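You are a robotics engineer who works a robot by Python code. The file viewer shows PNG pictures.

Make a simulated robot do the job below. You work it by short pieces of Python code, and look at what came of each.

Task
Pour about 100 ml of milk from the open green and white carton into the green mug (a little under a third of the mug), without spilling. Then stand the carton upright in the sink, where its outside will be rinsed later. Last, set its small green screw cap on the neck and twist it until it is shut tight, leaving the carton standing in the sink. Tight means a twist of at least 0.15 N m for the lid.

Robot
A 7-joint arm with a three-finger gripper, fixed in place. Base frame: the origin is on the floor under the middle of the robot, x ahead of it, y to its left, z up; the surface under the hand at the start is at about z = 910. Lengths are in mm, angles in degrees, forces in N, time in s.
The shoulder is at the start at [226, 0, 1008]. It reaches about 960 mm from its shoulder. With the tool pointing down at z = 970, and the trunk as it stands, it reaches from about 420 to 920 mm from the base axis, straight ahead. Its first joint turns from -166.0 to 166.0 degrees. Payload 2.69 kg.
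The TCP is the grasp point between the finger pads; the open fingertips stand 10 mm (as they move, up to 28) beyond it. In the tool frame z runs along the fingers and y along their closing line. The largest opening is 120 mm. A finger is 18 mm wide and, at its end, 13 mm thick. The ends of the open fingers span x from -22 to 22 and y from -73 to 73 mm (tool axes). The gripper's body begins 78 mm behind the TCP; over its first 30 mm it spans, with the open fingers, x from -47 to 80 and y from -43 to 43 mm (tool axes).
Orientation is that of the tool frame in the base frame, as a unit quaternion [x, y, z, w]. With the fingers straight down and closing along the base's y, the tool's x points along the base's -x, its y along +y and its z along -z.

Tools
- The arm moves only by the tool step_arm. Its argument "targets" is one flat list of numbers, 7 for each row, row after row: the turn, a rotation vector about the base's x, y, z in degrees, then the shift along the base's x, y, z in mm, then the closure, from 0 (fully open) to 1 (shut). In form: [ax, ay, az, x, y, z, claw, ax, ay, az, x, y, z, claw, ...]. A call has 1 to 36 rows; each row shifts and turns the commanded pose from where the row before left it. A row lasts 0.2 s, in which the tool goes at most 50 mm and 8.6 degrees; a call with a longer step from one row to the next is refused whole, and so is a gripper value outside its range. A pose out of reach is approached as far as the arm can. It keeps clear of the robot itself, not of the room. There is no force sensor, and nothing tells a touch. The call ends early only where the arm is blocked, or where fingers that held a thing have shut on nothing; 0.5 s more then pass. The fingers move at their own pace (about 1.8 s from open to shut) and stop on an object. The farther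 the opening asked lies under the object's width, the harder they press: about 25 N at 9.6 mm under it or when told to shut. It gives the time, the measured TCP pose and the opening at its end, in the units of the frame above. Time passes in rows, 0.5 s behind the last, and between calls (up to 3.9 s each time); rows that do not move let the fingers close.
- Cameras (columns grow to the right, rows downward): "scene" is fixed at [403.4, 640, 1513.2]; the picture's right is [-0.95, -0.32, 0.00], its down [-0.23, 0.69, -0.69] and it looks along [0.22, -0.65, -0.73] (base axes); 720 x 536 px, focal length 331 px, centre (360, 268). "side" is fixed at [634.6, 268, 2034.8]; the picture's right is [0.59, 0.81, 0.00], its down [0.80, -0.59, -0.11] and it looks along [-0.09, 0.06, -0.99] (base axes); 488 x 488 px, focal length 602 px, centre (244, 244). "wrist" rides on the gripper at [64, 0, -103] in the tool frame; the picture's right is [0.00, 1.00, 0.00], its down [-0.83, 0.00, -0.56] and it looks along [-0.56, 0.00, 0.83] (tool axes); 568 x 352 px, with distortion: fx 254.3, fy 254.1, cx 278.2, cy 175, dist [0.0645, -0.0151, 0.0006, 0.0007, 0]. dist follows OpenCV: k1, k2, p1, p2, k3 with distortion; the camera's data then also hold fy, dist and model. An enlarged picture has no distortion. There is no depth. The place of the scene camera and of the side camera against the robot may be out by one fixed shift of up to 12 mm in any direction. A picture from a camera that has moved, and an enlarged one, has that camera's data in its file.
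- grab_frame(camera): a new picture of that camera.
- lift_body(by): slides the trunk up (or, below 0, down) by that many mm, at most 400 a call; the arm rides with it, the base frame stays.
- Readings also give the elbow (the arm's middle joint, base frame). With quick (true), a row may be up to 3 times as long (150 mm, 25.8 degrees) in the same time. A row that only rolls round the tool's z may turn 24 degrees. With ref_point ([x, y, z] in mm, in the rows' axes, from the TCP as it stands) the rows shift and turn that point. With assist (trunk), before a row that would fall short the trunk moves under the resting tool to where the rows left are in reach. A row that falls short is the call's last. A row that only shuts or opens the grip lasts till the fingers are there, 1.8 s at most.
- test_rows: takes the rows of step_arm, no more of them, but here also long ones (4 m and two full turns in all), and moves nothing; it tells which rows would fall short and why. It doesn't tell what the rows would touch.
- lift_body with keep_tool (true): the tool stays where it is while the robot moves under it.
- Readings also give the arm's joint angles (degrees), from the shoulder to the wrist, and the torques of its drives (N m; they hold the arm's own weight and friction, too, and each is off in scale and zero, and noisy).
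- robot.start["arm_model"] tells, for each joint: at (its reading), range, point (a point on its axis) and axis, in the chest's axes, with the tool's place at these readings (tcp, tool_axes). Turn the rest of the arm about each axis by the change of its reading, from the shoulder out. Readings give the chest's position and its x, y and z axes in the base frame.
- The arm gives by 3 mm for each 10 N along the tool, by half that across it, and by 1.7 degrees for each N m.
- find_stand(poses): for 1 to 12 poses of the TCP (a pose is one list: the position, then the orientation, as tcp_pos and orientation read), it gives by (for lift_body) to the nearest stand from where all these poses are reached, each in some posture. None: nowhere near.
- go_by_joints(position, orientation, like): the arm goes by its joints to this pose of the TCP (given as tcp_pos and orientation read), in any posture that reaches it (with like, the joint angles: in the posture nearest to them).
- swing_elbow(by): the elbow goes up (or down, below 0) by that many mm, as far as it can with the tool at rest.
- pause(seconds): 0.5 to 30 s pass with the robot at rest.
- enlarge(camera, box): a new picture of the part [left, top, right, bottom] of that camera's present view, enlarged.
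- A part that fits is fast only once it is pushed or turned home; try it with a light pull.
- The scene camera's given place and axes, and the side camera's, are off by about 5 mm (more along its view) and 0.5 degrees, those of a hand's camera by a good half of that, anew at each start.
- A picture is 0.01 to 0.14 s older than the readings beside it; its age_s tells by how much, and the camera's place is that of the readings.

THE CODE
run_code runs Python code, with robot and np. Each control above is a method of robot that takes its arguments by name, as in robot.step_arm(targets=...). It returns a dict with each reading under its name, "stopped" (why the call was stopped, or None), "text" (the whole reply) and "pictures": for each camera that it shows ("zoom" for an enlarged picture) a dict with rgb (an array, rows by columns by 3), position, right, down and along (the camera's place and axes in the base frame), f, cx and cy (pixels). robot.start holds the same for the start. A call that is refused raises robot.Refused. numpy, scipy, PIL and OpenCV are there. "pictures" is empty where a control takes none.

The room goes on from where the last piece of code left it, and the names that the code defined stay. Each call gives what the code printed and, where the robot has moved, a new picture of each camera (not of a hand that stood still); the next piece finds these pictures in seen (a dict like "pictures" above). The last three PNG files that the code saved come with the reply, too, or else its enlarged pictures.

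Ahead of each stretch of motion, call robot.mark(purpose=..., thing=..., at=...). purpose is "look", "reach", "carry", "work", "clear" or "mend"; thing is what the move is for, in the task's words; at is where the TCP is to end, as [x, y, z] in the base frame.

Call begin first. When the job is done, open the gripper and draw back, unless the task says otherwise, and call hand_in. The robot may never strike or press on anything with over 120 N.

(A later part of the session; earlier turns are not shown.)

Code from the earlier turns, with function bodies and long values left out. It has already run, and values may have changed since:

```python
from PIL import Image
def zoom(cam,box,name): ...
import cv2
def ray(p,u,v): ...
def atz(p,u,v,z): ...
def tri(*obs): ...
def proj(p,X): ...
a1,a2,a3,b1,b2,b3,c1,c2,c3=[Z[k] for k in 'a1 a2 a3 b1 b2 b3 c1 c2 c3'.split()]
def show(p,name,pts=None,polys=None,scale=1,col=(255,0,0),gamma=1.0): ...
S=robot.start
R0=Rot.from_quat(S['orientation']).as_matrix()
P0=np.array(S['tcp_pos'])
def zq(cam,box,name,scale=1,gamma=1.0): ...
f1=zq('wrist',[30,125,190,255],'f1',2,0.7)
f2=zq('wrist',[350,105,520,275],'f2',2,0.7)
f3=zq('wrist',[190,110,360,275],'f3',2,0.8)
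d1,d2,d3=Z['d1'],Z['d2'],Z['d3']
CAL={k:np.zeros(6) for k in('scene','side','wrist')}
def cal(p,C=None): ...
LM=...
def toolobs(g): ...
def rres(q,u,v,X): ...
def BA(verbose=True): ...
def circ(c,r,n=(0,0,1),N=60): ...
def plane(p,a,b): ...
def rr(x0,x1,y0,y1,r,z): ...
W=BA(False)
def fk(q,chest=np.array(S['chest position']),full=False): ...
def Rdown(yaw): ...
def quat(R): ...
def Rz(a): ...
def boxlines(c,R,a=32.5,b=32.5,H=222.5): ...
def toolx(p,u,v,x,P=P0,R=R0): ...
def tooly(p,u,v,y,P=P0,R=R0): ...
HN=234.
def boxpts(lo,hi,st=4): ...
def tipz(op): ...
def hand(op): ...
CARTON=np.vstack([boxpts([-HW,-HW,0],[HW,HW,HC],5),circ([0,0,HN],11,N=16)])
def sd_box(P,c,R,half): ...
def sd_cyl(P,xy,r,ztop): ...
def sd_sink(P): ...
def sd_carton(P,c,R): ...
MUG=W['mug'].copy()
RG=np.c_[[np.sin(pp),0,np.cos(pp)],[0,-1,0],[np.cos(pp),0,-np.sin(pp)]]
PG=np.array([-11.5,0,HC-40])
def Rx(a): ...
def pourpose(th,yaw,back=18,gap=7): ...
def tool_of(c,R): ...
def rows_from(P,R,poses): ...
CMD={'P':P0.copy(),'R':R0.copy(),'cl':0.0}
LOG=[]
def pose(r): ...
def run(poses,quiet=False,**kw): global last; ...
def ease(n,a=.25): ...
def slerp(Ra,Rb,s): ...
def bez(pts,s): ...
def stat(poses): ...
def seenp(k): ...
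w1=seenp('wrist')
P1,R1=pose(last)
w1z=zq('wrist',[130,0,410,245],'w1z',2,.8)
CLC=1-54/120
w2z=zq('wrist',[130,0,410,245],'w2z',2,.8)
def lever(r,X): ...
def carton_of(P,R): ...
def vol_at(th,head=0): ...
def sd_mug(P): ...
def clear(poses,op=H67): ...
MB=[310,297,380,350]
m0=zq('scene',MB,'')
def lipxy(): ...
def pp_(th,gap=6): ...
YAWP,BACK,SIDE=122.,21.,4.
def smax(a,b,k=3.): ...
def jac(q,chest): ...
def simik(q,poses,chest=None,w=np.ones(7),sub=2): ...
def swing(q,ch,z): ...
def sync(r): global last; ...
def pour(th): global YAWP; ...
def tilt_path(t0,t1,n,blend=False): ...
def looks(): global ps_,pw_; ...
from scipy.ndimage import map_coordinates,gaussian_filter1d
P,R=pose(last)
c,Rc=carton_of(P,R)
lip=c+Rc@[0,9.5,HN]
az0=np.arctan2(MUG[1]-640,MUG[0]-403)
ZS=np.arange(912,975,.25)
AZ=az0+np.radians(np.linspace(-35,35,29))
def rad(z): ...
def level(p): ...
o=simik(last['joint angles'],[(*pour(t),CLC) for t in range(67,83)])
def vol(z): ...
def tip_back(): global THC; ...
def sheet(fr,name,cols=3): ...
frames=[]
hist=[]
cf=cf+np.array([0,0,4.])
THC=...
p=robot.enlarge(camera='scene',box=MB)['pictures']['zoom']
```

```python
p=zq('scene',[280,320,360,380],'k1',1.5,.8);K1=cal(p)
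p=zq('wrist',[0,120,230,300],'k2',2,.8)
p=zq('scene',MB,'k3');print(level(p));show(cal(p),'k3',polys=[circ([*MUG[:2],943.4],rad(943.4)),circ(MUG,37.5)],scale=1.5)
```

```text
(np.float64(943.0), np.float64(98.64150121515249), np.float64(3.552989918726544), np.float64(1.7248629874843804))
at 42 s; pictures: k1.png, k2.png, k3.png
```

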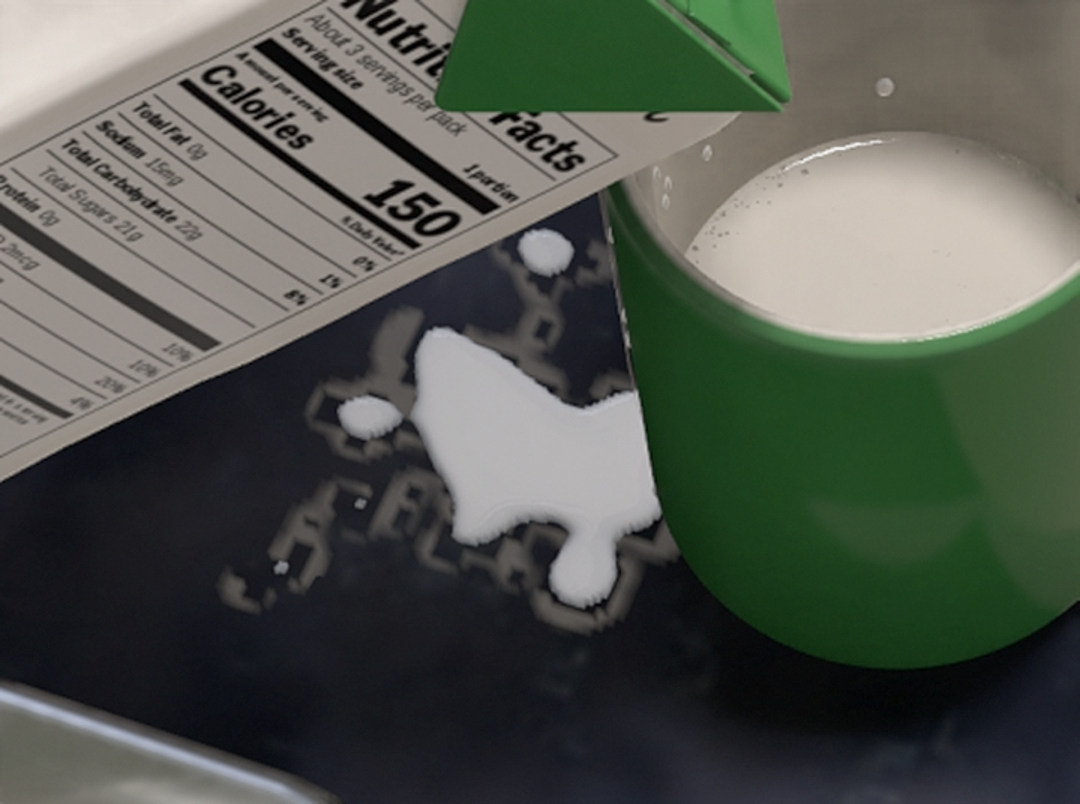

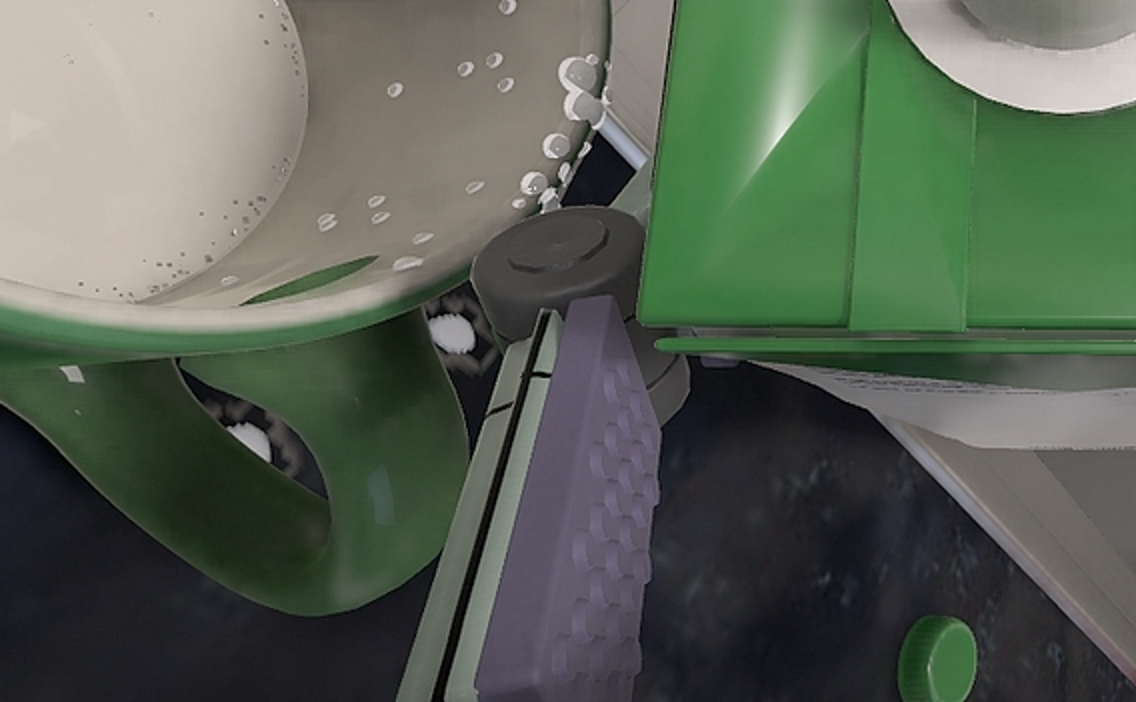

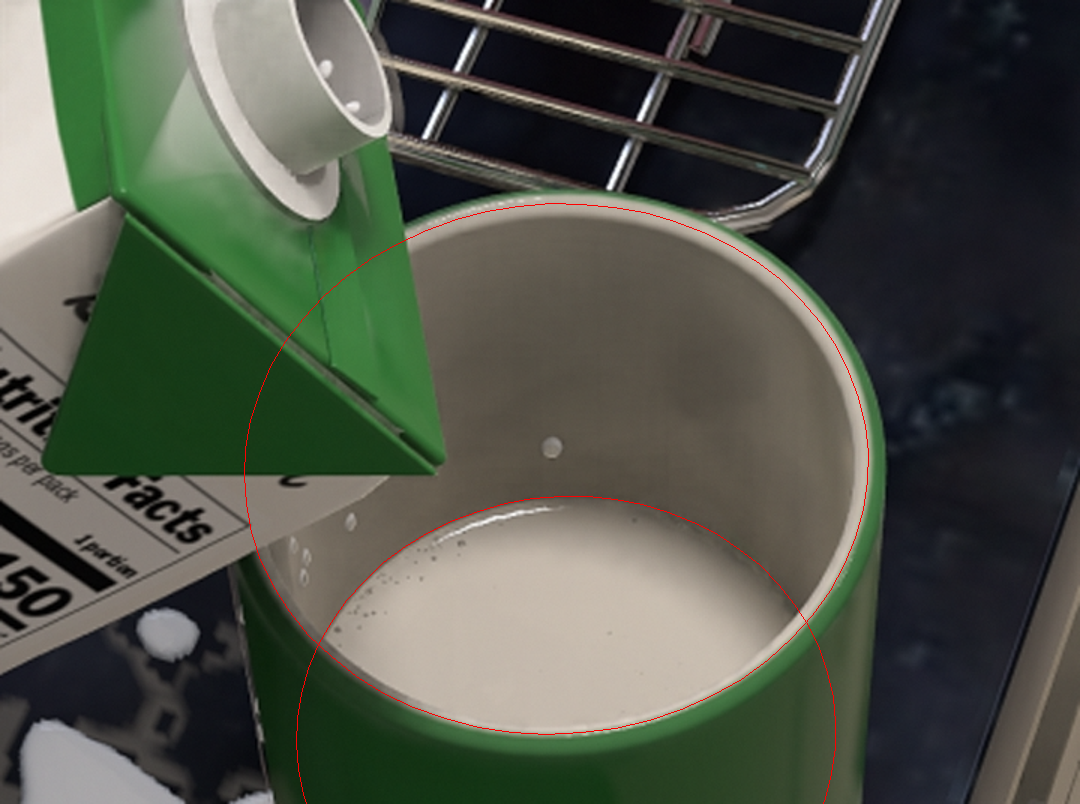

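```python
SXY=np.array([675.,515.]);YS=90.
Pa,Ra=CMD['P'].copy(),CMD['R'].copy();ca,Rca=carton_of(Pa,Ra);yawa=YAWP
Pe,Re=tool_of(np.r_[SXY,765.],Rz(YS))
n1,n2=22,14
path=[]
sA=np.r_[ease(n1,.35),np.ones(n2)]
sB=np.r_[np.zeros(n1-3),ease(n2+3,.4)]
low0=(ca+CARTON@Rca.T)[:,2].min()
for a,b in zip(sA,sB):
    Rc=Rz(yawa+(YS-yawa)*a)@Rx(-62*(1-a))
    P=Pa+(Pe-Pa)*a**1.15
    low=(P+(CARTON-PG)@Rc.T)[:,2].min();P[2]+=low0+(765-low0)*b-low
    path.append((P,Rc@RG,CLC))
cl=clear(path);print(cl[::2].round(0));stat(path)
o=simik(last['joint angles'],path);print(o[::5].round(0))
```

```text
[[  62.   12.   27.   25.  944. 1007.   16.]
 [  59.   20.   36.   25.  944. 1014.   22.]
 [  53.   35.   51.   25.  944. 1027.   36.]
 [  46.   54.   69.   25.  944. 1043.   58.]
 [  39.   76.   85.   25.  944. 1059.   84.]
 [  31.   97.   99.   25.  944. 1072.  111.]
 [  23.  119.  112.   25.  944. 1084.  140.]
 [  16.  141.  123.   29.  944. 1093.  169.]
 [   9.  161.  134.   31.  944. 1099.  196.]
 [   3.  170.  144.   37.  944. 1096.  217.]
 [   0.  169.  150.   36.  938. 1087.  229.]
 [   0.  155.  150.   28.  919. 1067.  230.]
 [   0.  137.  150.   27.  892. 1040.  230.]
 [   0.  120.  150.   25.  862. 1011.  230.]
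 [   0.  102.  150.   23.  832.  981.  230.]
 [   0.   84.  150.   21.  803.  952.  230.]
 [   0.   69.  150.   20.  780.  928.  230.]
 [   0.   60.  150.   19.  767.  915.  230.]]
rows 36 max turn 4.2 max shift 14.9
every row is in reach
[[  48.  115.  -84.  129.  -49.    6.  -85.  470. -217. 1191.]
 [  44.  125.  -83.  123.  -40.   12.  -74.  460. -177. 1246.]
 [  32.  134.  -87.  107.  -28.   25.  -60.  463. -108. 1286.]
 [  16.  135.  -98.   90.  -21.   37.  -46.  483.  -38. 1287.]
 [   6.  132. -105.   79.  -18.   43.  -38.  502.    4. 1269.]
 [   7.  129. -107.   85.  -20.   36.  -39.  517.    0. 1250.]
 [   6.  124. -111.   89.  -23.   28.  -41.  535.    1. 1223.]
 [   5.  121. -114.   91.  -24.   25.  -42.  545.    3. 1206.]]
at 42 s; pictures: scene, wrist, side
```

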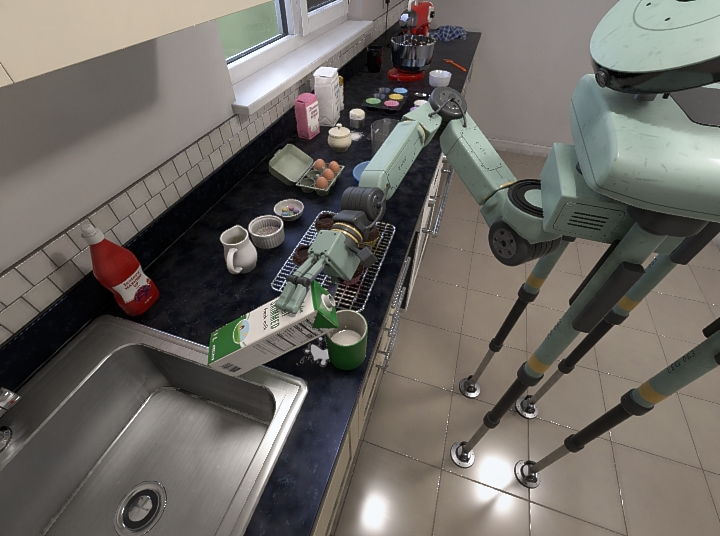

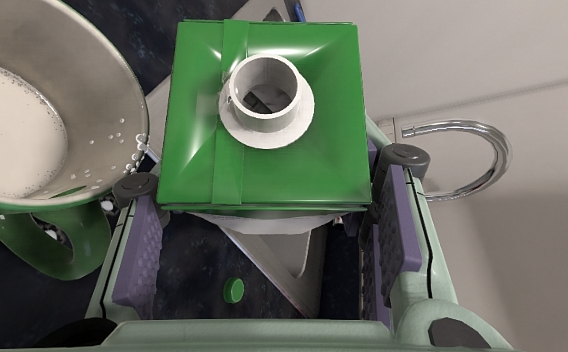

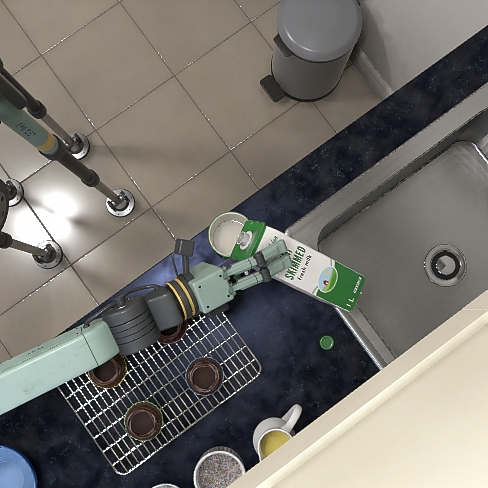

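```python
def simc(q,poses,j2max=110,j6max=113):
    chest=np.array(last['chest position']);out=[];q=np.array(q,float)
    for ps in poses:
        q=simik(q,[ps],chest)[-1][:7]
        for k in range(200):
            j=1 if q[1]>j2max else (5 if q[5]>j6max else None)
            if j is None: break
            nv=np.linalg.svd(jac(q,chest)[3])[2][-1]
            if abs(nv[j])<.02: break
            q=q-nv*np.sign(nv[j])*.5
        out.append(np.r_[q,fk(q,chest,True)[2][3]])
    return np.array(out)
o=simc(last['joint angles'],path,114);print(o[[5,15,22,35]].round(0))
assert o[:,9].min()>1075
robot.mark(purpose='carry',thing='milk carton to the sink',at=[float(x) for x in Pe-[0,0,26]])
r=run(path)
l1=zq('scene',[170,330,350,500],'l1',1.6,.8);l2=zq('side',[300,190,400,290],'l2',2,.8)
```

```text
[[  42.  114.  -77.  123.  -69.   22.  -51.  494. -191. 1186.]
 [  15.  114.  -77.   90.  -60.   51.  -23.  551.  -51. 1187.]
 [   8.  111.  -81.   81.  -57.   53.  -16.  562.  -10. 1170.]
 [  10.  102.  -92.   91.  -66.   39.  -16.  580.  -26. 1107.]]
t: 49.2
tcp_pos: [674.0, 503.6, 948.0]
orientation: [0.64, 0.641, 0.3, -0.299]
opening: 66.7
joint angles: [10.2, 98.1, -88.5, 91.2, -71.8, 41.9, -13.3]
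joint torques: [0.65, 20.58, 16.02, -2.27, 0.25, -2.58, 0.04]
elbow: [581.6, -26.2, 1085.5]
joints allow a turn about the tool's z of: [220.0, -160.0]
trunk travel left (down, up): [-611.0, 2.0]
chest position: [127.1, -0.3, 1033.7]
chest axes: [[1.0, 0.0, -0.0005], [0.0, 1.0, -0.0004], [0.0005, 0.0004, 1.0]]
err [-1.   0.1  0.5] [ 0.12 -0.11  0.04]
at 49 s; pictures: scene, wrist, side, l1.png, l2.png
```

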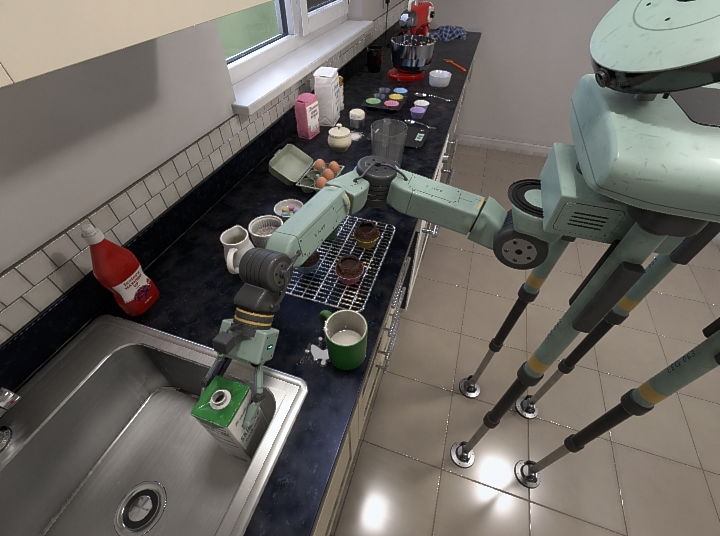

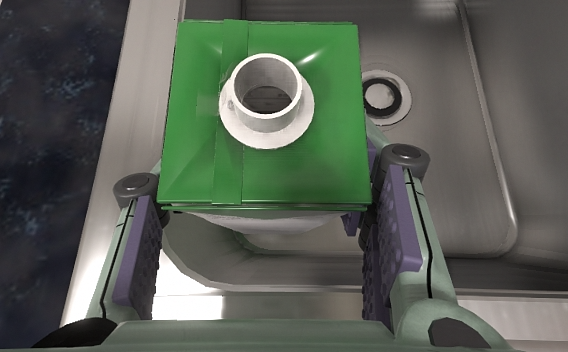

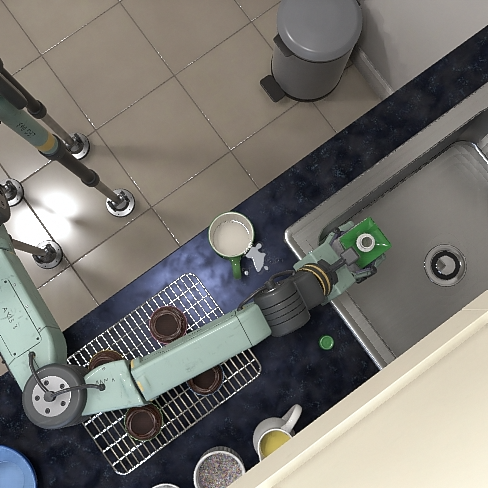

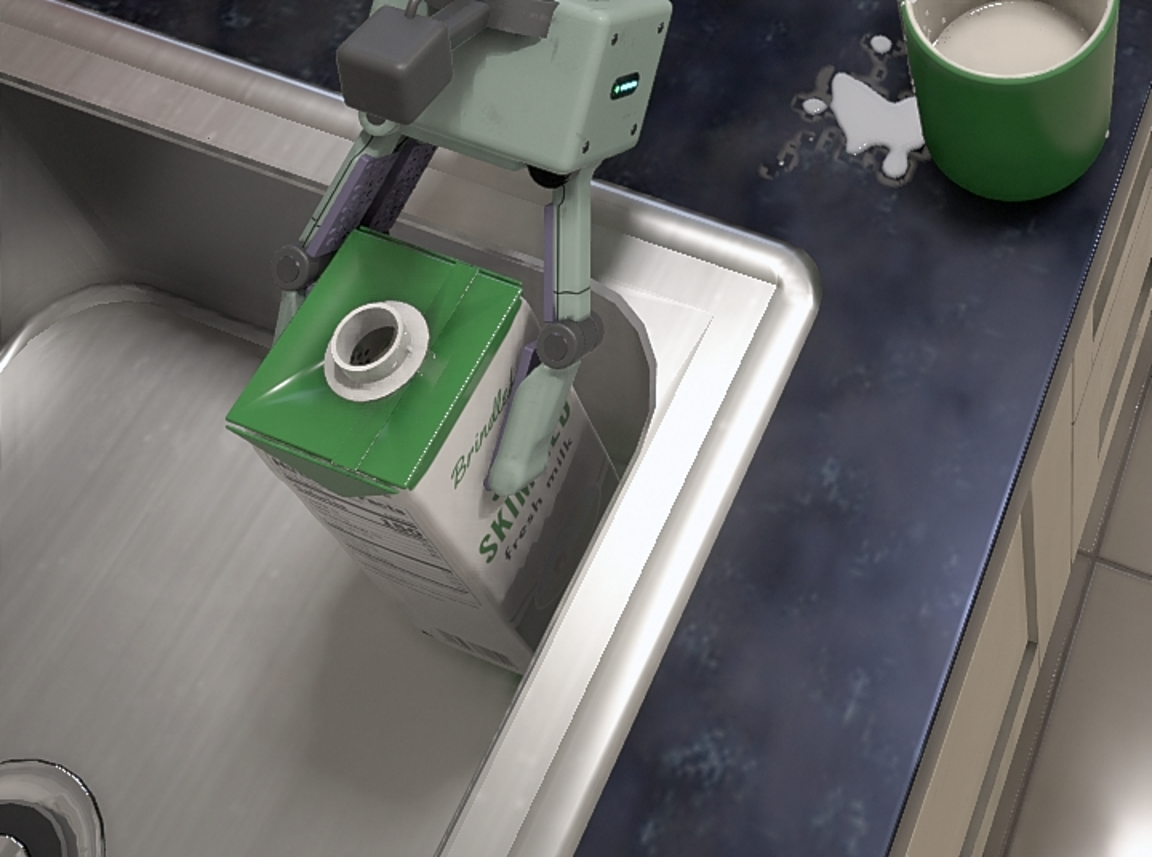

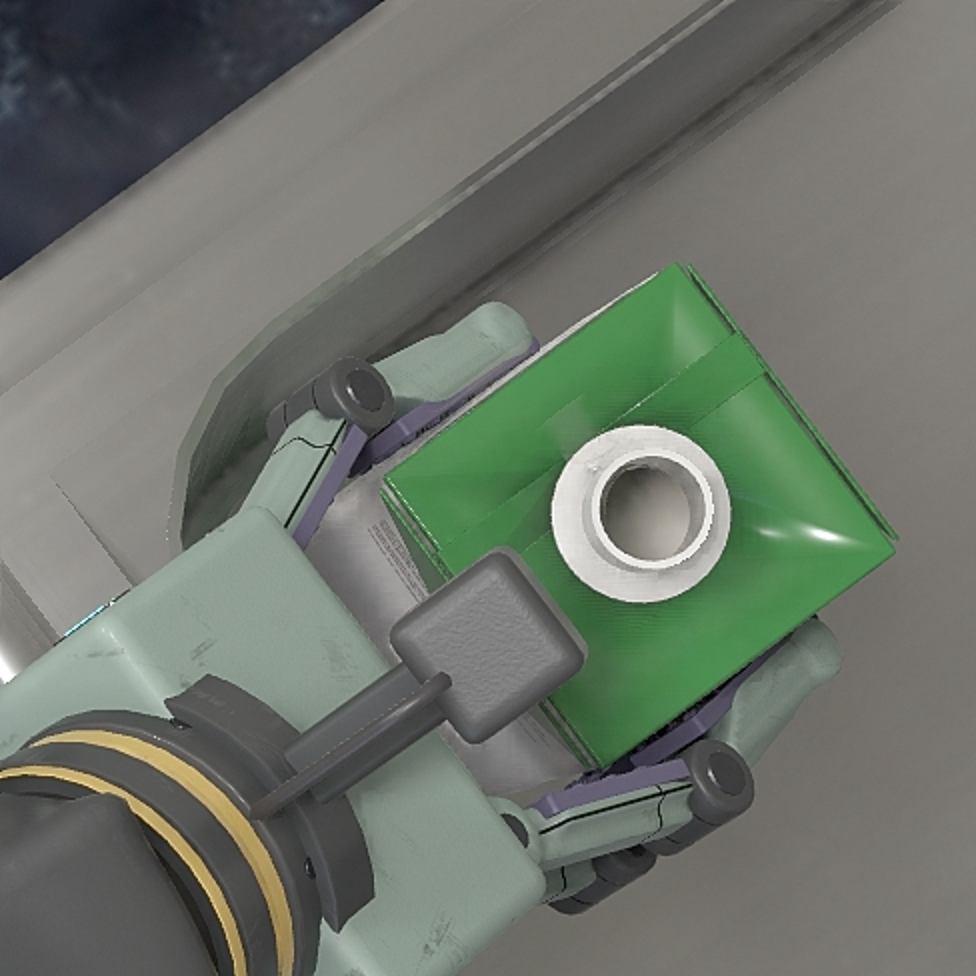

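```python
P,R=pose(last);c,Rc=carton_of(P,R);P3,R3=P,R
fl=[rr(628,940,468,880,38,739)]
show(cal(l1),'o1',polys=boxlines(c,Rc)+fl,scale=1.6,gamma=.7)
l3=zq('wrist',[130,10,420,300],'l3');show(cal(l3),'l3',polys=boxlines(c,Rc)+fl,pts=[W['drain']],scale=2.6,gamma=.6)
l4=zq('wrist',[345,60,420,135],'l4');show(cal(l4),'l4',pts=[W['drain']],scale=2,gamma=.8)
print('cupcake top',tri((cal(d1),425,272),(cal(d2),262,133)))
```

```text
cupcake top (array([585.24, 152.51, 986.37]), [1.4, 1.4])
at 49 s; pictures: o1.png, l3.png, l4.png
```

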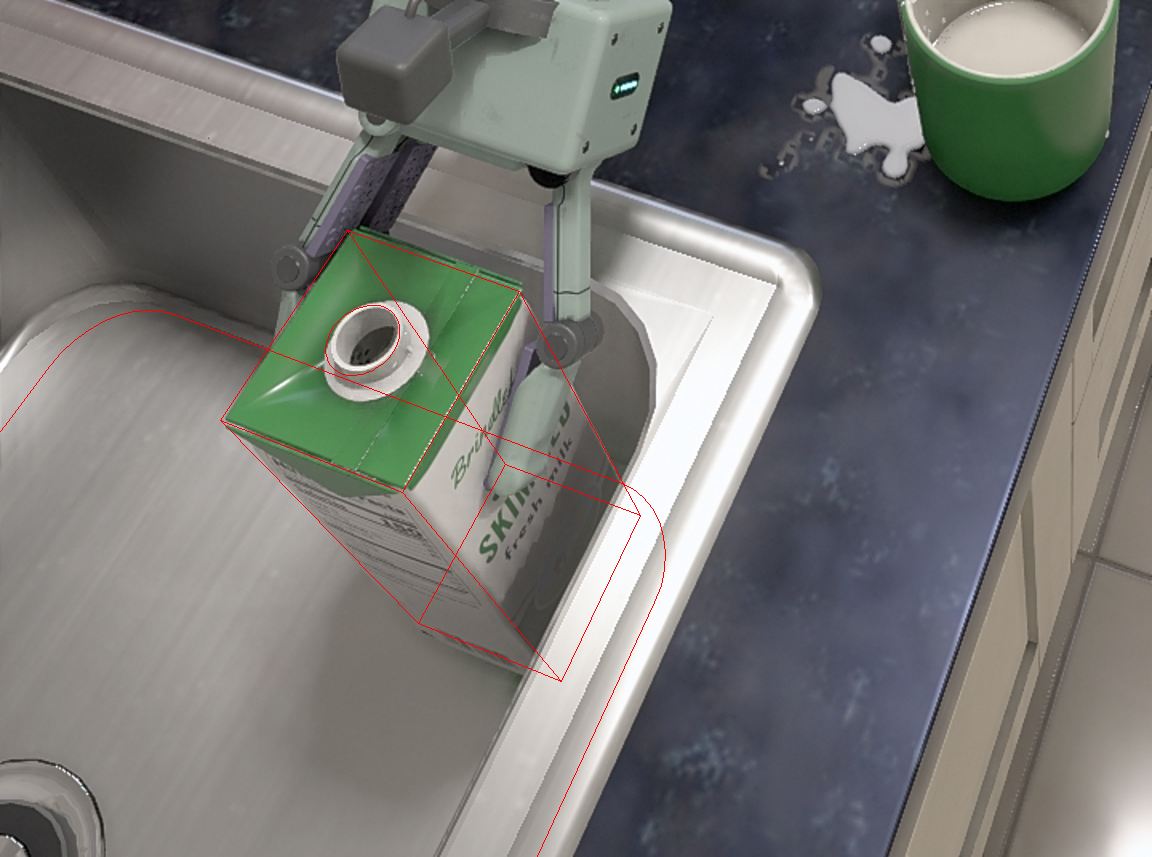

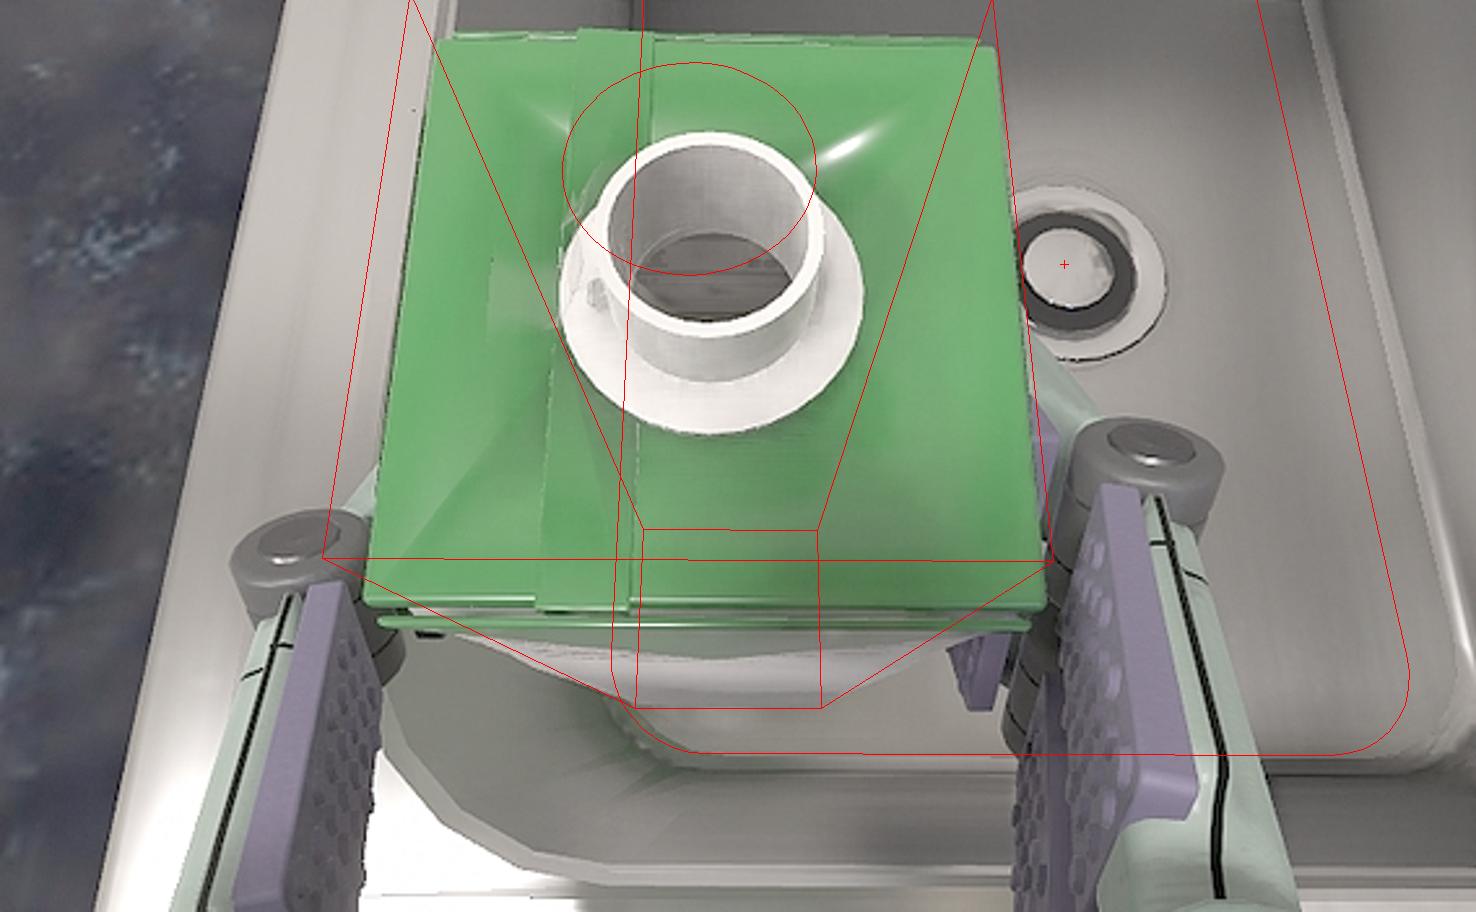

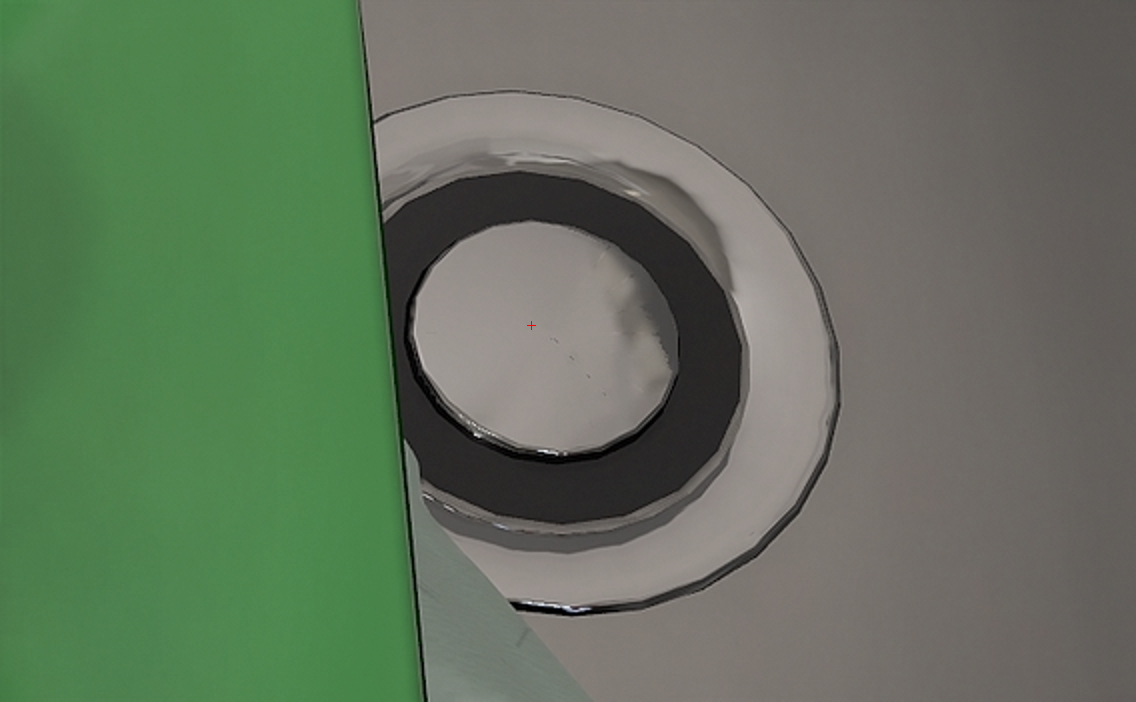

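```python
for p_,P_,R_ in((S['pictures']['wrist'],P0,R0),(w1z,P1,R1),(w2z,*pose(LOG[2])),(l3,P3,R3)):
    print(R_.T@(p_['position']-P_),(R_.T@p_['along'])*100)
def fitcircle(p,uv,z,normal=None):
    X=np.array([atz(p,u,v,z) for u,v in uv])[:,:2]
    s=np.linalg.lstsq(np.c_[2*X,np.ones(len(X))],(X**2).sum(1),rcond=None)[0]
    r=np.sqrt(s[2]+s[0]**2+s[1]**2);return np.r_[s[:2],z],r,np.std(np.linalg.norm(X-s[:2],axis=1))
def ring(p,uv0,z,r0,sign=1,dr=1.5,angs=None,chan=None,its=3):
    # edge fit of a level circle: sign=+1 brighter outward
    g=p['rgb'].astype(float);g=g.mean(2) if chan is None else g@np.array(chan)
    c=atz(p,*uv0,z);angs=np.radians(np.arange(0,360,6) if angs is None else angs)
    for it in range(its):
        rs=r0+np.linspace(-dr,dr,61);E=[]
        for a in angs:
            uv=proj(p,c+np.outer(rs,[np.cos(a),np.sin(a),0]))
            v=map_coordinates(g,[uv[:,1]-.5,uv[:,0]-.5],order=1,mode='nearest');d=sign*gaussian_filter1d(v,2,order=1)
            E.append(uv[np.argmax(d)])
        E=np.array(E);keep=np.ones(len(E),bool)
        for k in range(4):
            c,r0,sd_=fitcircle(p,E[keep],z)
            res=np.array([np.linalg.norm(atz(p,u,v,z)-c)-r0 for u,v in E]);keep=np.abs(res)<max(1.6*sd_,.08)
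    return c,r0,sd_,proj(p,c)[0]
for nm,p_,uv,z in(('a1',a1,(315,130),1144),('c3',c3,(250,251),1144),('w1z',w1z,(560/2,230/2),1143),('l1',l1,(367/1.6,337/1.6),998),('l2',l2,(652/2,510/2),998),('l3',l3,(709/2.6,229/2.6),996)):
    o=ring(cal(p_),uv,z,9.2,1,1.2);print(nm,o);globals()['uv_'+nm]=o[3]
LM['neck']=[(a1,*uv_a1,.25),(c3,*uv_c3,.25),(w1z,*uv_w1z,.5)]
LM['neck3']=[(l1,*uv_l1,.25),(l2,*uv_l2,.25),(l3,*uv_l3,.5)]
LM['drain'].append((l4,541/2,329/2,2))
W=BA(False);print(CAL)
for n in 'neck neck3 drain cap mug s1 kb2'.split(): print(n,W[n],[np.round(rres(cal(p),u,v,W[n]),1) for p,u,v,s_ in LM[n]])
```

```text
[  64.     -1.83 -102.4 ] [-55.67   0.43  83.08]
[  64.84   -0.29 -104.26] [-55.31   0.29  83.31]
[  63.79    2.13 -102.67] [-55.56   0.09  83.15]
[  61.51   -0.41 -103.25] [-55.5    0.36  83.18]
a1 (array([ 679.68,  367.24, 1144.  ]), np.float64(9.276600516773886), np.float64(0.07412271444107568), array([315.22, 129.39]))
c3 (array([ 679.44,  367.49, 1144.  ]), np.float64(9.450933213219857), np.float64(0.02820848833081421), array([250.99, 251.84]))
w1z (array([ 680.63,  366.62, 1143.  ]), np.float64(9.690167989998695), np.float64(0.05560952834267091), array([280.21, 115.25]))
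l1 (array([674.1 , 513.34, 998.  ]), np.float64(9.289327480769058), np.float64(0.0854614266165324), array([229.41, 210.4 ]))
l2 (array([673.91, 513.56, 998.  ]), np.float64(9.341434879535695), np.float64(0.05329175350240581), array([326.32, 254.27]))
l3 (array([675.53, 510.83, 996.  ]), np.float64(9.155251801454092), np.float64(0.06987798732332597), array([272.77,  88.78]))
{'scene': array([-0.39,  1.32, -6.62,  0.29,  0.65, -0.15]), 'side': array([ 8.24,  1.09,  7.72, -0.11,  0.07,  0.23]), 'wrist': array([ 5.27, -0.93,  3.34,  0.15,  0.11,  0.01])}
neck [ 680.5   366.35 1142.82] [array([-0., -0.]), array([ 0., -0.]), array([-0. ,  0.4])]
neck3 [675.51 511.69 996.23] [array([0. , 0.1]), array([-0.1,  0.1]), array([-0.1, -0.7])]
drain [824.26 676.33 741.  ] [array([-0., -0.]), array([ 0. , -0.1]), array([0.5, 2. ])]
cap [779.92 359.24 919.97] [array([ 0.1, -0. ]), array([0.1, 0. ])]
mug [ 527.35  331.01 1004.89] [array([ 0.1, -0. ]), array([0., 0.])]
s1 [587.09 425.52 913.87] [array([-0.1, -0. ]), array([-0.1,  0. ])]
kb2 [693.77 327.9  910.48] [array([-0.1,  0. ]), array([ 0.2, -0.8])]
at 49 s; pictures: none, as the robot has not moved
```

```python
aw=np.arcsin(.5555);MW=np.c_[[0,1,0],[-np.cos(aw),0,-np.sin(aw)],[-np.sin(aw),0,np.cos(aw)]]
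def repose(p,P,R):
    p['position']=P+R@np.array([64,0,-103.]);p['right'],p['down'],p['along']=(R@MW).T;return p
for p_ in(d3,f1,f2,f3,S['pictures']['wrist']): repose(p_,P0,R0)
for p_ in(w1z,w1): repose(p_,P1,R1)
for p_ in(l3,l4): repose(p_,P3,R3)
W=BA(False);print(CAL)
for n in 'neck neck3 drain cap mug s1 kb2 kb3 k1 k2 k3 k4'.split(): print(n,W[n],[np.round(rres(cal(p),u,v,W[n]),1) for p,u,v,s_ in LM[n]])
for nm,p_,uv,z in(('a1',a1,uv_a1,W['neck'][2]),('c3',c3,uv_c3,W['neck'][2]),('w1z',w1z,uv_w1z,W['neck'][2]),('l1',l1,uv_l1,W['neck3'][2]),('l2',l2,uv_l2,W['neck3'][2]),('l3',l3,uv_l3,W['neck3'][2])):
    print(nm,ring(cal(p_),uv,z,9.3,1,1.2)[:2])
print('neck in tool',R3.T@(W['neck3']-P3),'planned',RG.T@(np.array([0,0,HN])-PG))
zb=W['neck3'][2]-232.3
print('bottom corners',atz(cal(l3),637/2.6,706/2.6,zb),atz(cal(l3),822/2.6,706/2.6,zb),atz(cal(l1),423/1.6,634/1.6,zb))
```

```text
{'scene': array([ 2.65,  0.78, -8.04,  0.21,  0.45, -0.18]), 'side': array([ 5.31,  0.8 ,  5.16, -0.06,  0.21,  0.02]), 'wrist': array([ 3.45, -1.37,  3.75,  0.06,  0.38, -0.31])}
neck [ 679.41  366.85 1143.17] [array([0., 0.]), array([-0., -0.]), array([ 0.2, -0.3])]
neck3 [674.   513.   997.43] [array([-0.,  0.]), array([-0.,  0.]), array([-0.2,  0. ])]
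drain [822.69 678.85 742.77] [array([-0.1,  0. ]), array([-0.1, -0.1]), array([0.4, 1.2])]
cap [779.27 360.69 920.51] [array([ 0., -0.]), array([0.1, 0. ])]
mug [ 526.19  331.37 1004.9 ] [array([ 0.2, -0. ]), array([0.1, 0. ])]
s1 [585.86 426.55 914.34] [array([-0., -0.]), array([-0.,  0.])]
kb2 [693.8  328.59 910.26] [array([-0., -0.]), array([0.3, 0. ])]
kb3 [637.54 361.49 910.39] [array([0.2, 0. ]), array([1.2, 1.1])]
k1 [ 724.47  380.39 1131.44] [array([ 0.3, -0.1]), array([0.3, 0.1])]
k2 [ 690.91  321.9  1130.04] [array([-0.8,  0.1]), array([-0.7, -0.1])]
k3 [ 634.36  354.54 1132.75] [array([-0.3,  0.1]), array([-0.3, -0.1])]
k4 [ 668.05  412.73 1134.11] [array([ 0.6, -0.1]), array([0.5, 0.1])]
a1 (array([ 679.48,  366.84, 1143.17]), np.float64(9.295037231905354))
c3 (array([ 679.41,  366.89, 1143.17]), np.float64(9.448137199758978))
w1z (array([ 679.05,  366.55, 1143.17]), np.float64(9.324371150347877))
l1 (array([673.93, 512.97, 997.43]), np.float64(9.284070147077735))
l2 (array([673.94, 513.02, 997.43]), np.float64(9.343082816438637))
l3 (array([674.2 , 513.04, 997.43]), np.float64(9.111212978863316))
neck in tool [ 43.96   0.1  -24.48] planned [ 46.84   0.   -24.29]
bottom corners [640.82 485.31 765.13] [706.12 485.62 765.13] [703.64 550.11 765.13]
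at 49 s; pictures: none, as the robot has not moved
```

```python
Pa,Ra=CMD['P'].copy(),CMD['R'].copy()
path=[(Pa+np.array([0.5,0,-26.5])*s,Rx(-1.1*min(1,s*1.5))@Ra,CLC) for s in ease(9,.5)]
print(simik(last['joint angles'],path)[-1])
robot.mark(purpose='carry',thing='milk carton to the sink',at=[float(x) for x in path[-1][0]])
r=run(path)
m1=zq('scene',[170,330,350,500],'m1',1.6,.7);m3=zq('wrist',[130,10,420,300],'m3',2,.7)
```

```text
[   9.46   96.83  -90.65   90.68  -73.03   41.17  -13.53  585.52  -24.18 1076.12]
t: 51.1
tcp_pos: [674.1, 502.7, 924.7]
orientation: [0.642, 0.644, 0.295, -0.294]
opening: 66.7
joint angles: [9.8, 96.8, -90.3, 90.9, -73.0, 41.1, -13.7]
joint torques: [0.95, 19.54, 13.37, -1.84, 0.04, -1.95, -0.02]
elbow: [585.4, -27.8, 1075.6]
joints allow a turn about the tool's z of: [220.0, -160.0]
trunk travel left (down, up): [-611.0, 2.0]
chest position: [126.8, -0.5, 1033.9]
chest axes: [[1.0, 0.0, -0.0001], [0.0, 1.0, -0.0001], [0.0001, 0.0001, 1.0]]
err [-1.4 -0.8  3.7] [ 0.32 -0.14  0.11]
at 51 s; pictures: scene, wrist, side, m1.png, m3.png
```

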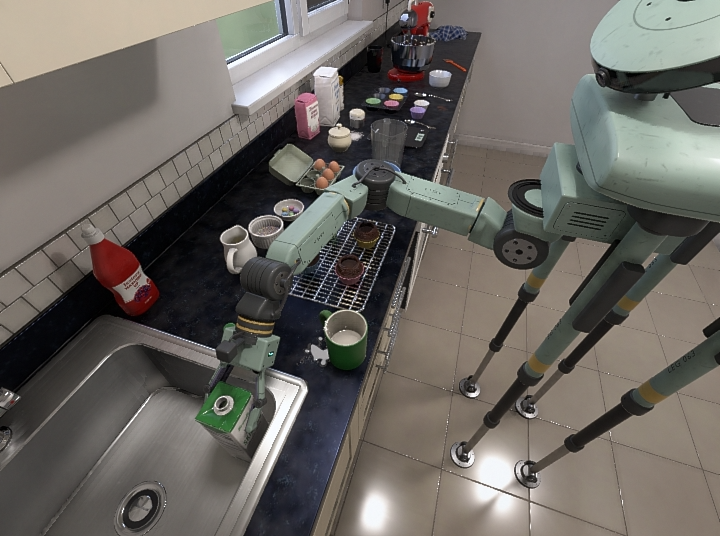

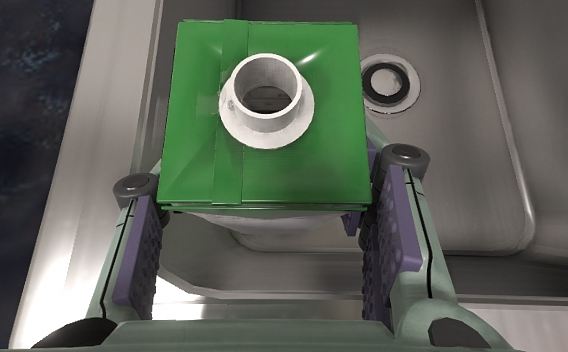

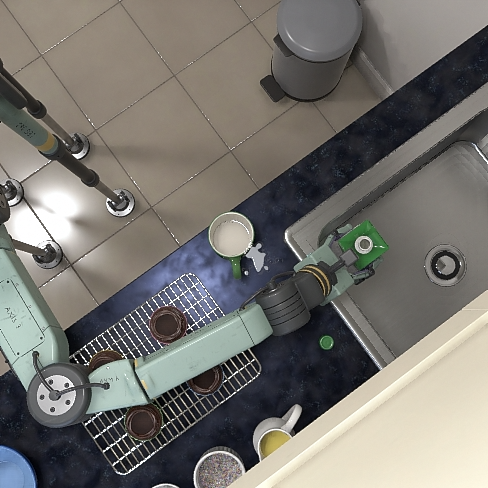

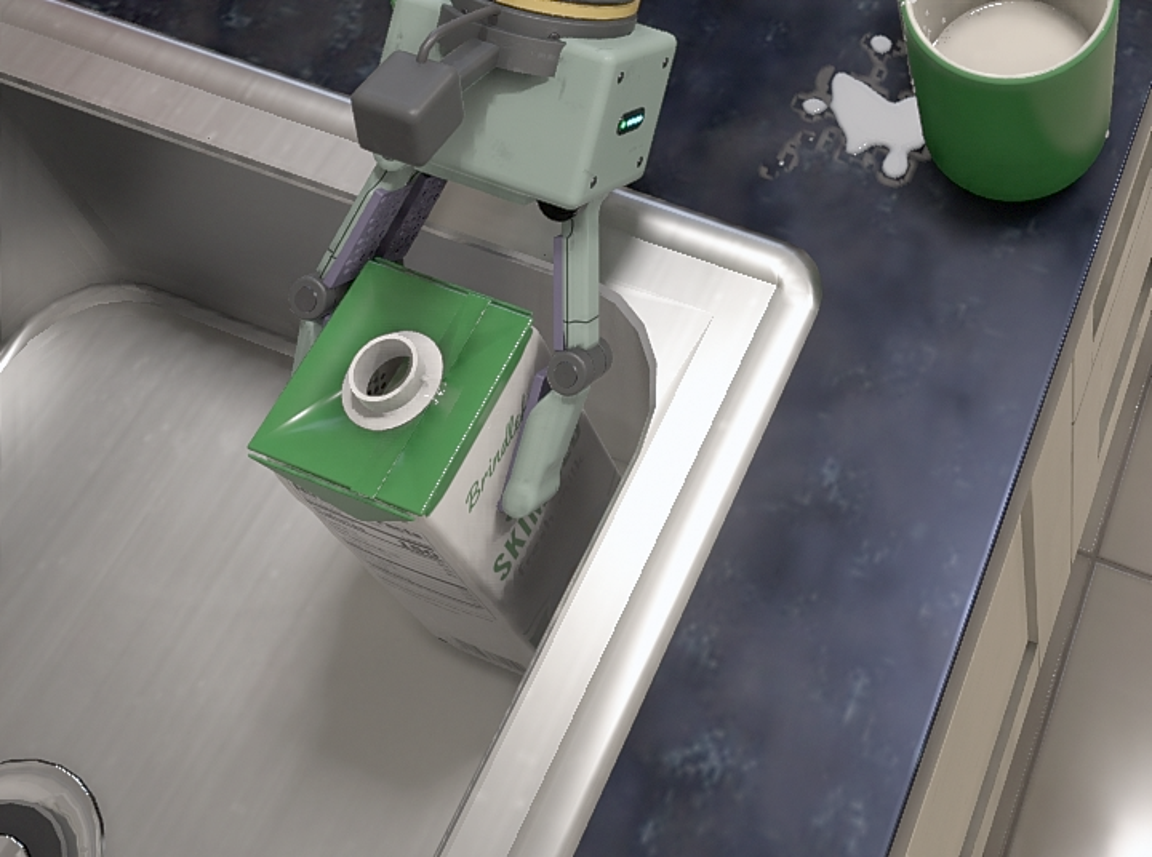

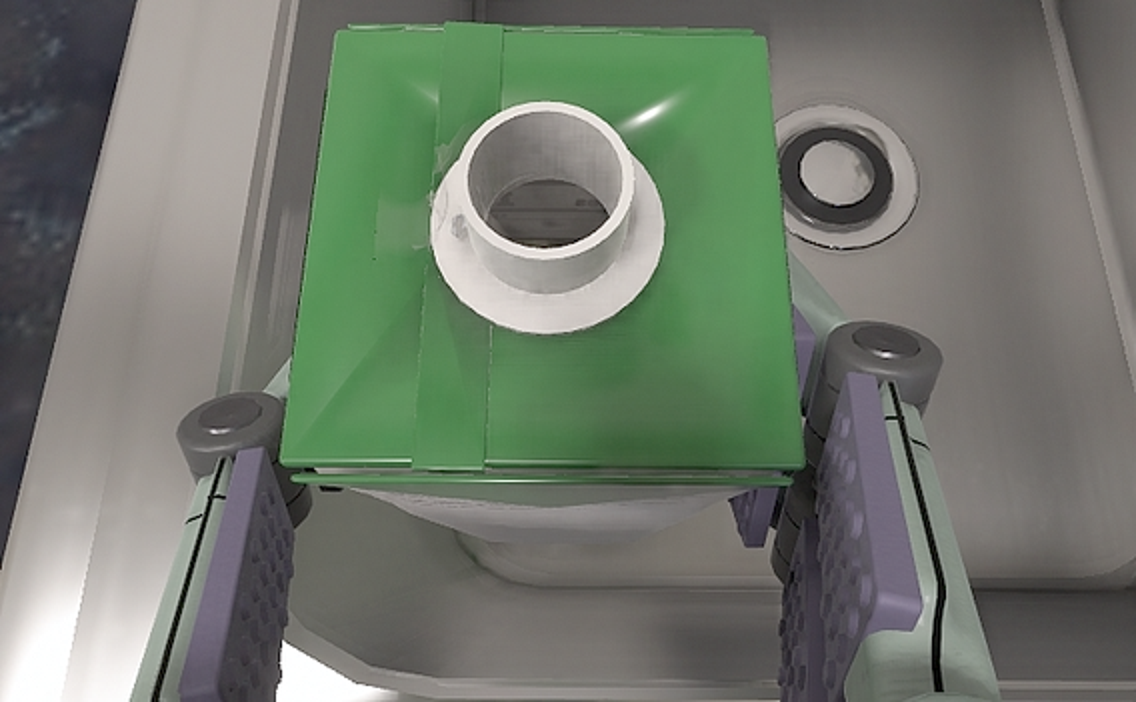

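```python
CS=np.array([673.8,513.3,742.]);RS=Rz(90)
CAP=W['cap'].copy();YC=203.
Pa,Ra=CMD['P'].copy(),CMD['R'].copy()
CLO=1-82/120;CL2=1-52/120
Pc=np.r_[CAP[:2],962.]
n=30;sp=ease(n,.2);sr=np.r_[np.zeros(6),ease(21,.25),np.ones(3)]
def Rtool(yaw,pitch):
    p=np.radians(pitch);return Rz(yaw)@np.c_[[np.sin(p),0,np.cos(p)],[0,-1,0],[np.cos(p),0,-np.sin(p)]]
path=[]
for i,(a,b) in enumerate(zip(sp,sr)):
    P=bez([Pa,Pa+[0,-85,85],Pc+[0,0,70],Pc],a)
    path.append((P,Rtool(90+(YC-90)*b,41.1+48.9*min(1,b*1.25)),CLO+(CL2-CLO)*np.clip((i-14)/8,0,1)))
o=simc(last['joint angles'],path,114)
for (P,R,c_),q in list(zip(path,o))[::2]:
    Hh=P+hand(120*(1-c_))@R.T
    print(P.round(0),np.array([sd_carton(Hh,CS,RS).min(),sd_sink(Hh).min(),sd_mug(Hh).min()]).round(0),q.round(0))
stat(path)
```

```text
[676. 502. 922.] [ 7. 12. 47.] [  10.   97.  -90.   91.  -73.   41.  -14.  585.  -25. 1076.]
[676. 493. 932.] [ 6. 13. 48.] [  11.   97.  -90.   92.  -72.   42.  -14.  584.  -35. 1081.]
[679. 476. 947.] [ 3. 18. 51.] [  13.   98.  -88.   93.  -71.   44.  -15.  581.  -49. 1086.]
[685. 459. 962.] [-2. 20. 59.] [  15.   98.  -86.   93.  -68.   47.  -18.  579.  -61. 1089.]
[694. 442. 976.] [20. 28. 83.] [  14.   98.  -82.   86.  -62.   58.  -30.  581.  -51. 1088.]
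[704. 427. 986.] [31. 39. 95.] [   8.   99.  -81.   74.  -57.   74.  -45.  583.  -18. 1097.]
[715. 413. 994.] [38. 44. 98.] [   2.  102.  -81.   60.  -57.   88.  -60.  579.   25. 1111.]
[ 727.  400. 1000.] [ 46.  50. 104.] [  -5.  104.  -84.   48.  -60.   99.  -76.  570.   68. 1125.]
[ 739.  389. 1002.] [ 51.  52. 113.] [ -11.  106.  -87.   40.  -65.  105.  -93.  559.   99. 1135.]
[ 751.  380. 1002.] [ 59.  53. 131.] [ -12.  108.  -90.   40.  -70.  107. -107.  554.  108. 1142.]
[761. 372. 998.] [ 71.  50. 137.] [ -10.  109.  -91.   47.  -74.  103. -117.  557.   93. 1149.]
[770. 367. 992.] [ 84.  44. 127.] [  -8.  108.  -90.   50.  -76.  102. -130.  560.   83. 1147.]
[776. 363. 982.] [ 93.  34. 125.] [  -8.  107.  -90.   50.  -77.  101. -141.  563.   81. 1141.]
[779. 361. 971.] [ 94.  23. 120.] [  -7.  106.  -90.   50.  -77.  100. -144.  565.   78. 1135.]
[779. 361. 963.] [ 93.  15. 116.] [  -7.  106.  -91.   51.  -77.   99. -144.  567.   76. 1132.]
rows 30 max turn 7.5 max shift 12.3
every row is in reach
at 51 s; pictures: scene, wrist, side
```

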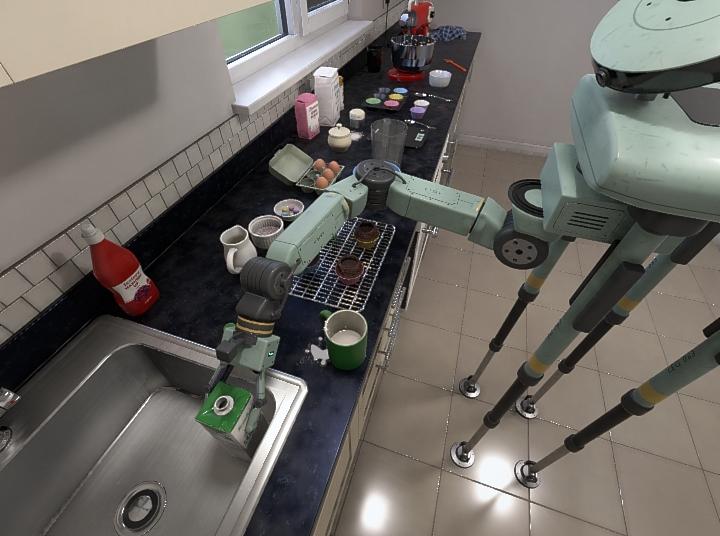

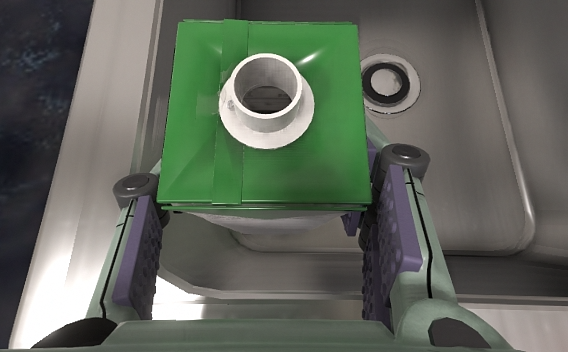

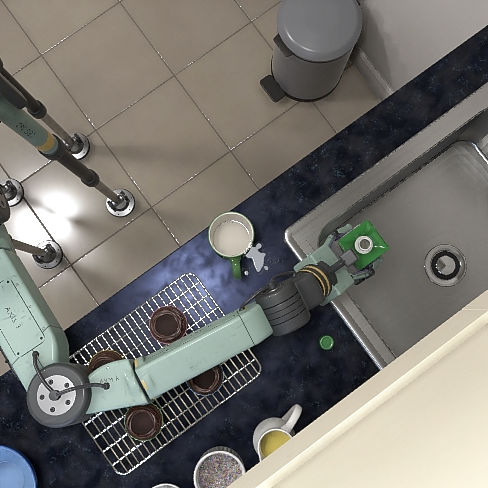

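```python
CLO=1-84/120;YC=208.
Pb=Pa+[-0.5,-70,56]
pA=[(Pa+[-.5,0,1.5],Ra,CLO)]*3+[(Pa+[-.5,0,1.5]+(Pb-Pa-[-.5,0,1.5])*s,Ra,CLO) for s in ease(6,.4)]
n=22;sp=ease(n,.25);sr=np.r_[ease(20,.2),np.ones(2)]
pB=[(bez([Pb,Pb+[10,-25,20],Pc+[0,0,50],Pc],a),Rtool(90+(YC-90)*b,41.1+48.9*min(1,b*1.15)),CLO+(CL2-CLO)*np.clip((i-4)/8,0,1)) for i,(a,b) in enumerate(zip(sp,sr))]
cl=[]
for P,R,c_ in pA+pB:
    Hh=P+hand(120*(1-c_))@R.T;cl.append([sd_carton(Hh,CS,RS).min(),sd_sink(Hh).min(),sd_mug(Hh).min()])
cl=np.array(cl);print(cl.T.round(0));stat(pA+pB)
assert cl.min()>5
robot.mark(purpose='clear',thing='milk carton standing in the sink',at=[float(x) for x in Pb])
r=run(pA)
wb=repose(zq('wrist',[120,0,440,200],'wb',2,.7),*pose(r));Pwb=pose(r)
if not r['stopped']:
    robot.mark(purpose='reach',thing='small green screw cap',at=[float(CAP[0]),float(CAP[1]),941.])
    r=run(pB)
    n1_=repose(zq('wrist',[170,70,370,210],'n1',2,.7),*pose(r));n2_=zq('scene',[190,270,280,350],'n2',1.5,.7)
```

```text
[[  7.   7.   7.   8.   8.   8.   9.  17.  22.  22.  21.  20.  20.  22.  23.  25.  27.  31.  37.  44.  52.  61.  69.  76.  83.  90.  93.  94.  94.  94.  94.]
 [ 10.  10.  10.  10.  11.  15.  17.  26.  29.  29.  31.  33.  36.  35.  37.  39.  41.  42.  43.  44.  44.  43.  42.  41.  38.  34.  29.  24.  19.  16.  14.]
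 [ 48.  48.  48.  48.  47.  46.  47.  52.  52.  54.  60.  69.  75.  78.  81.  87.  93.  99. 104. 111. 122. 133. 140. 132. 124. 123. 122. 119. 117. 116. 115.]]
rows 31 max turn 7.6 max shift 20.6
every row is in reach
t: 54.0
tcp_pos: [673.4, 432.0, 978.4]
orientation: [0.642, 0.644, 0.295, -0.294]
opening: 83.8
joint angles: [20.4, 99.6, -84.0, 98.3, -68.0, 46.3, -15.5]
joint torques: [-0.12, 15.99, 11.42, -2.23, 0.23, -0.97, -0.02]
elbow: [571.4, -91.0, 1098.4]
joints allow a turn about the tool's z of: [210.0, -160.0]
trunk travel left (down, up): [-611.0, 2.0]
chest position: [126.7, -0.6, 1033.8]
chest axes: [[1.0, 0.0, 0.0], [0.0, 1.0, 0.0], [0.0, 0.0, 1.0]]
err [-1.6 -1.5  1.4] [ 0.32 -0.14  0.11]
t: 58.7
tcp_pos: [780.9, 359.5, 961.5]
orientation: [-0.245, 0.97, 0.001, -0.002]
opening: 51.7
joint angles: [-6.8, 105.0, -89.1, 50.4, -78.6, 100.1, -149.9]
joint torques: [-0.01, 22.86, 6.76, -2.03, -0.02, 0.18, 0.02]
elbow: [566.5, 75.6, 1129.2]
joints allow a turn about the tool's z of: [330.0, -20.0]
trunk travel left (down, up): [-611.0, 2.0]
chest position: [126.8, -0.6, 1033.8]
chest axes: [[1.0, 0.0, -0.0001], [0.0, 1.0, -0.0001], [0.0001, 0.0001, 1.0]]
err [ 1.63 -1.19 -0.5 ] [0.06 0.25 0.35]
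at 59 s; pictures: scene, wrist, side, wb.png, n1.png, n2.png
```

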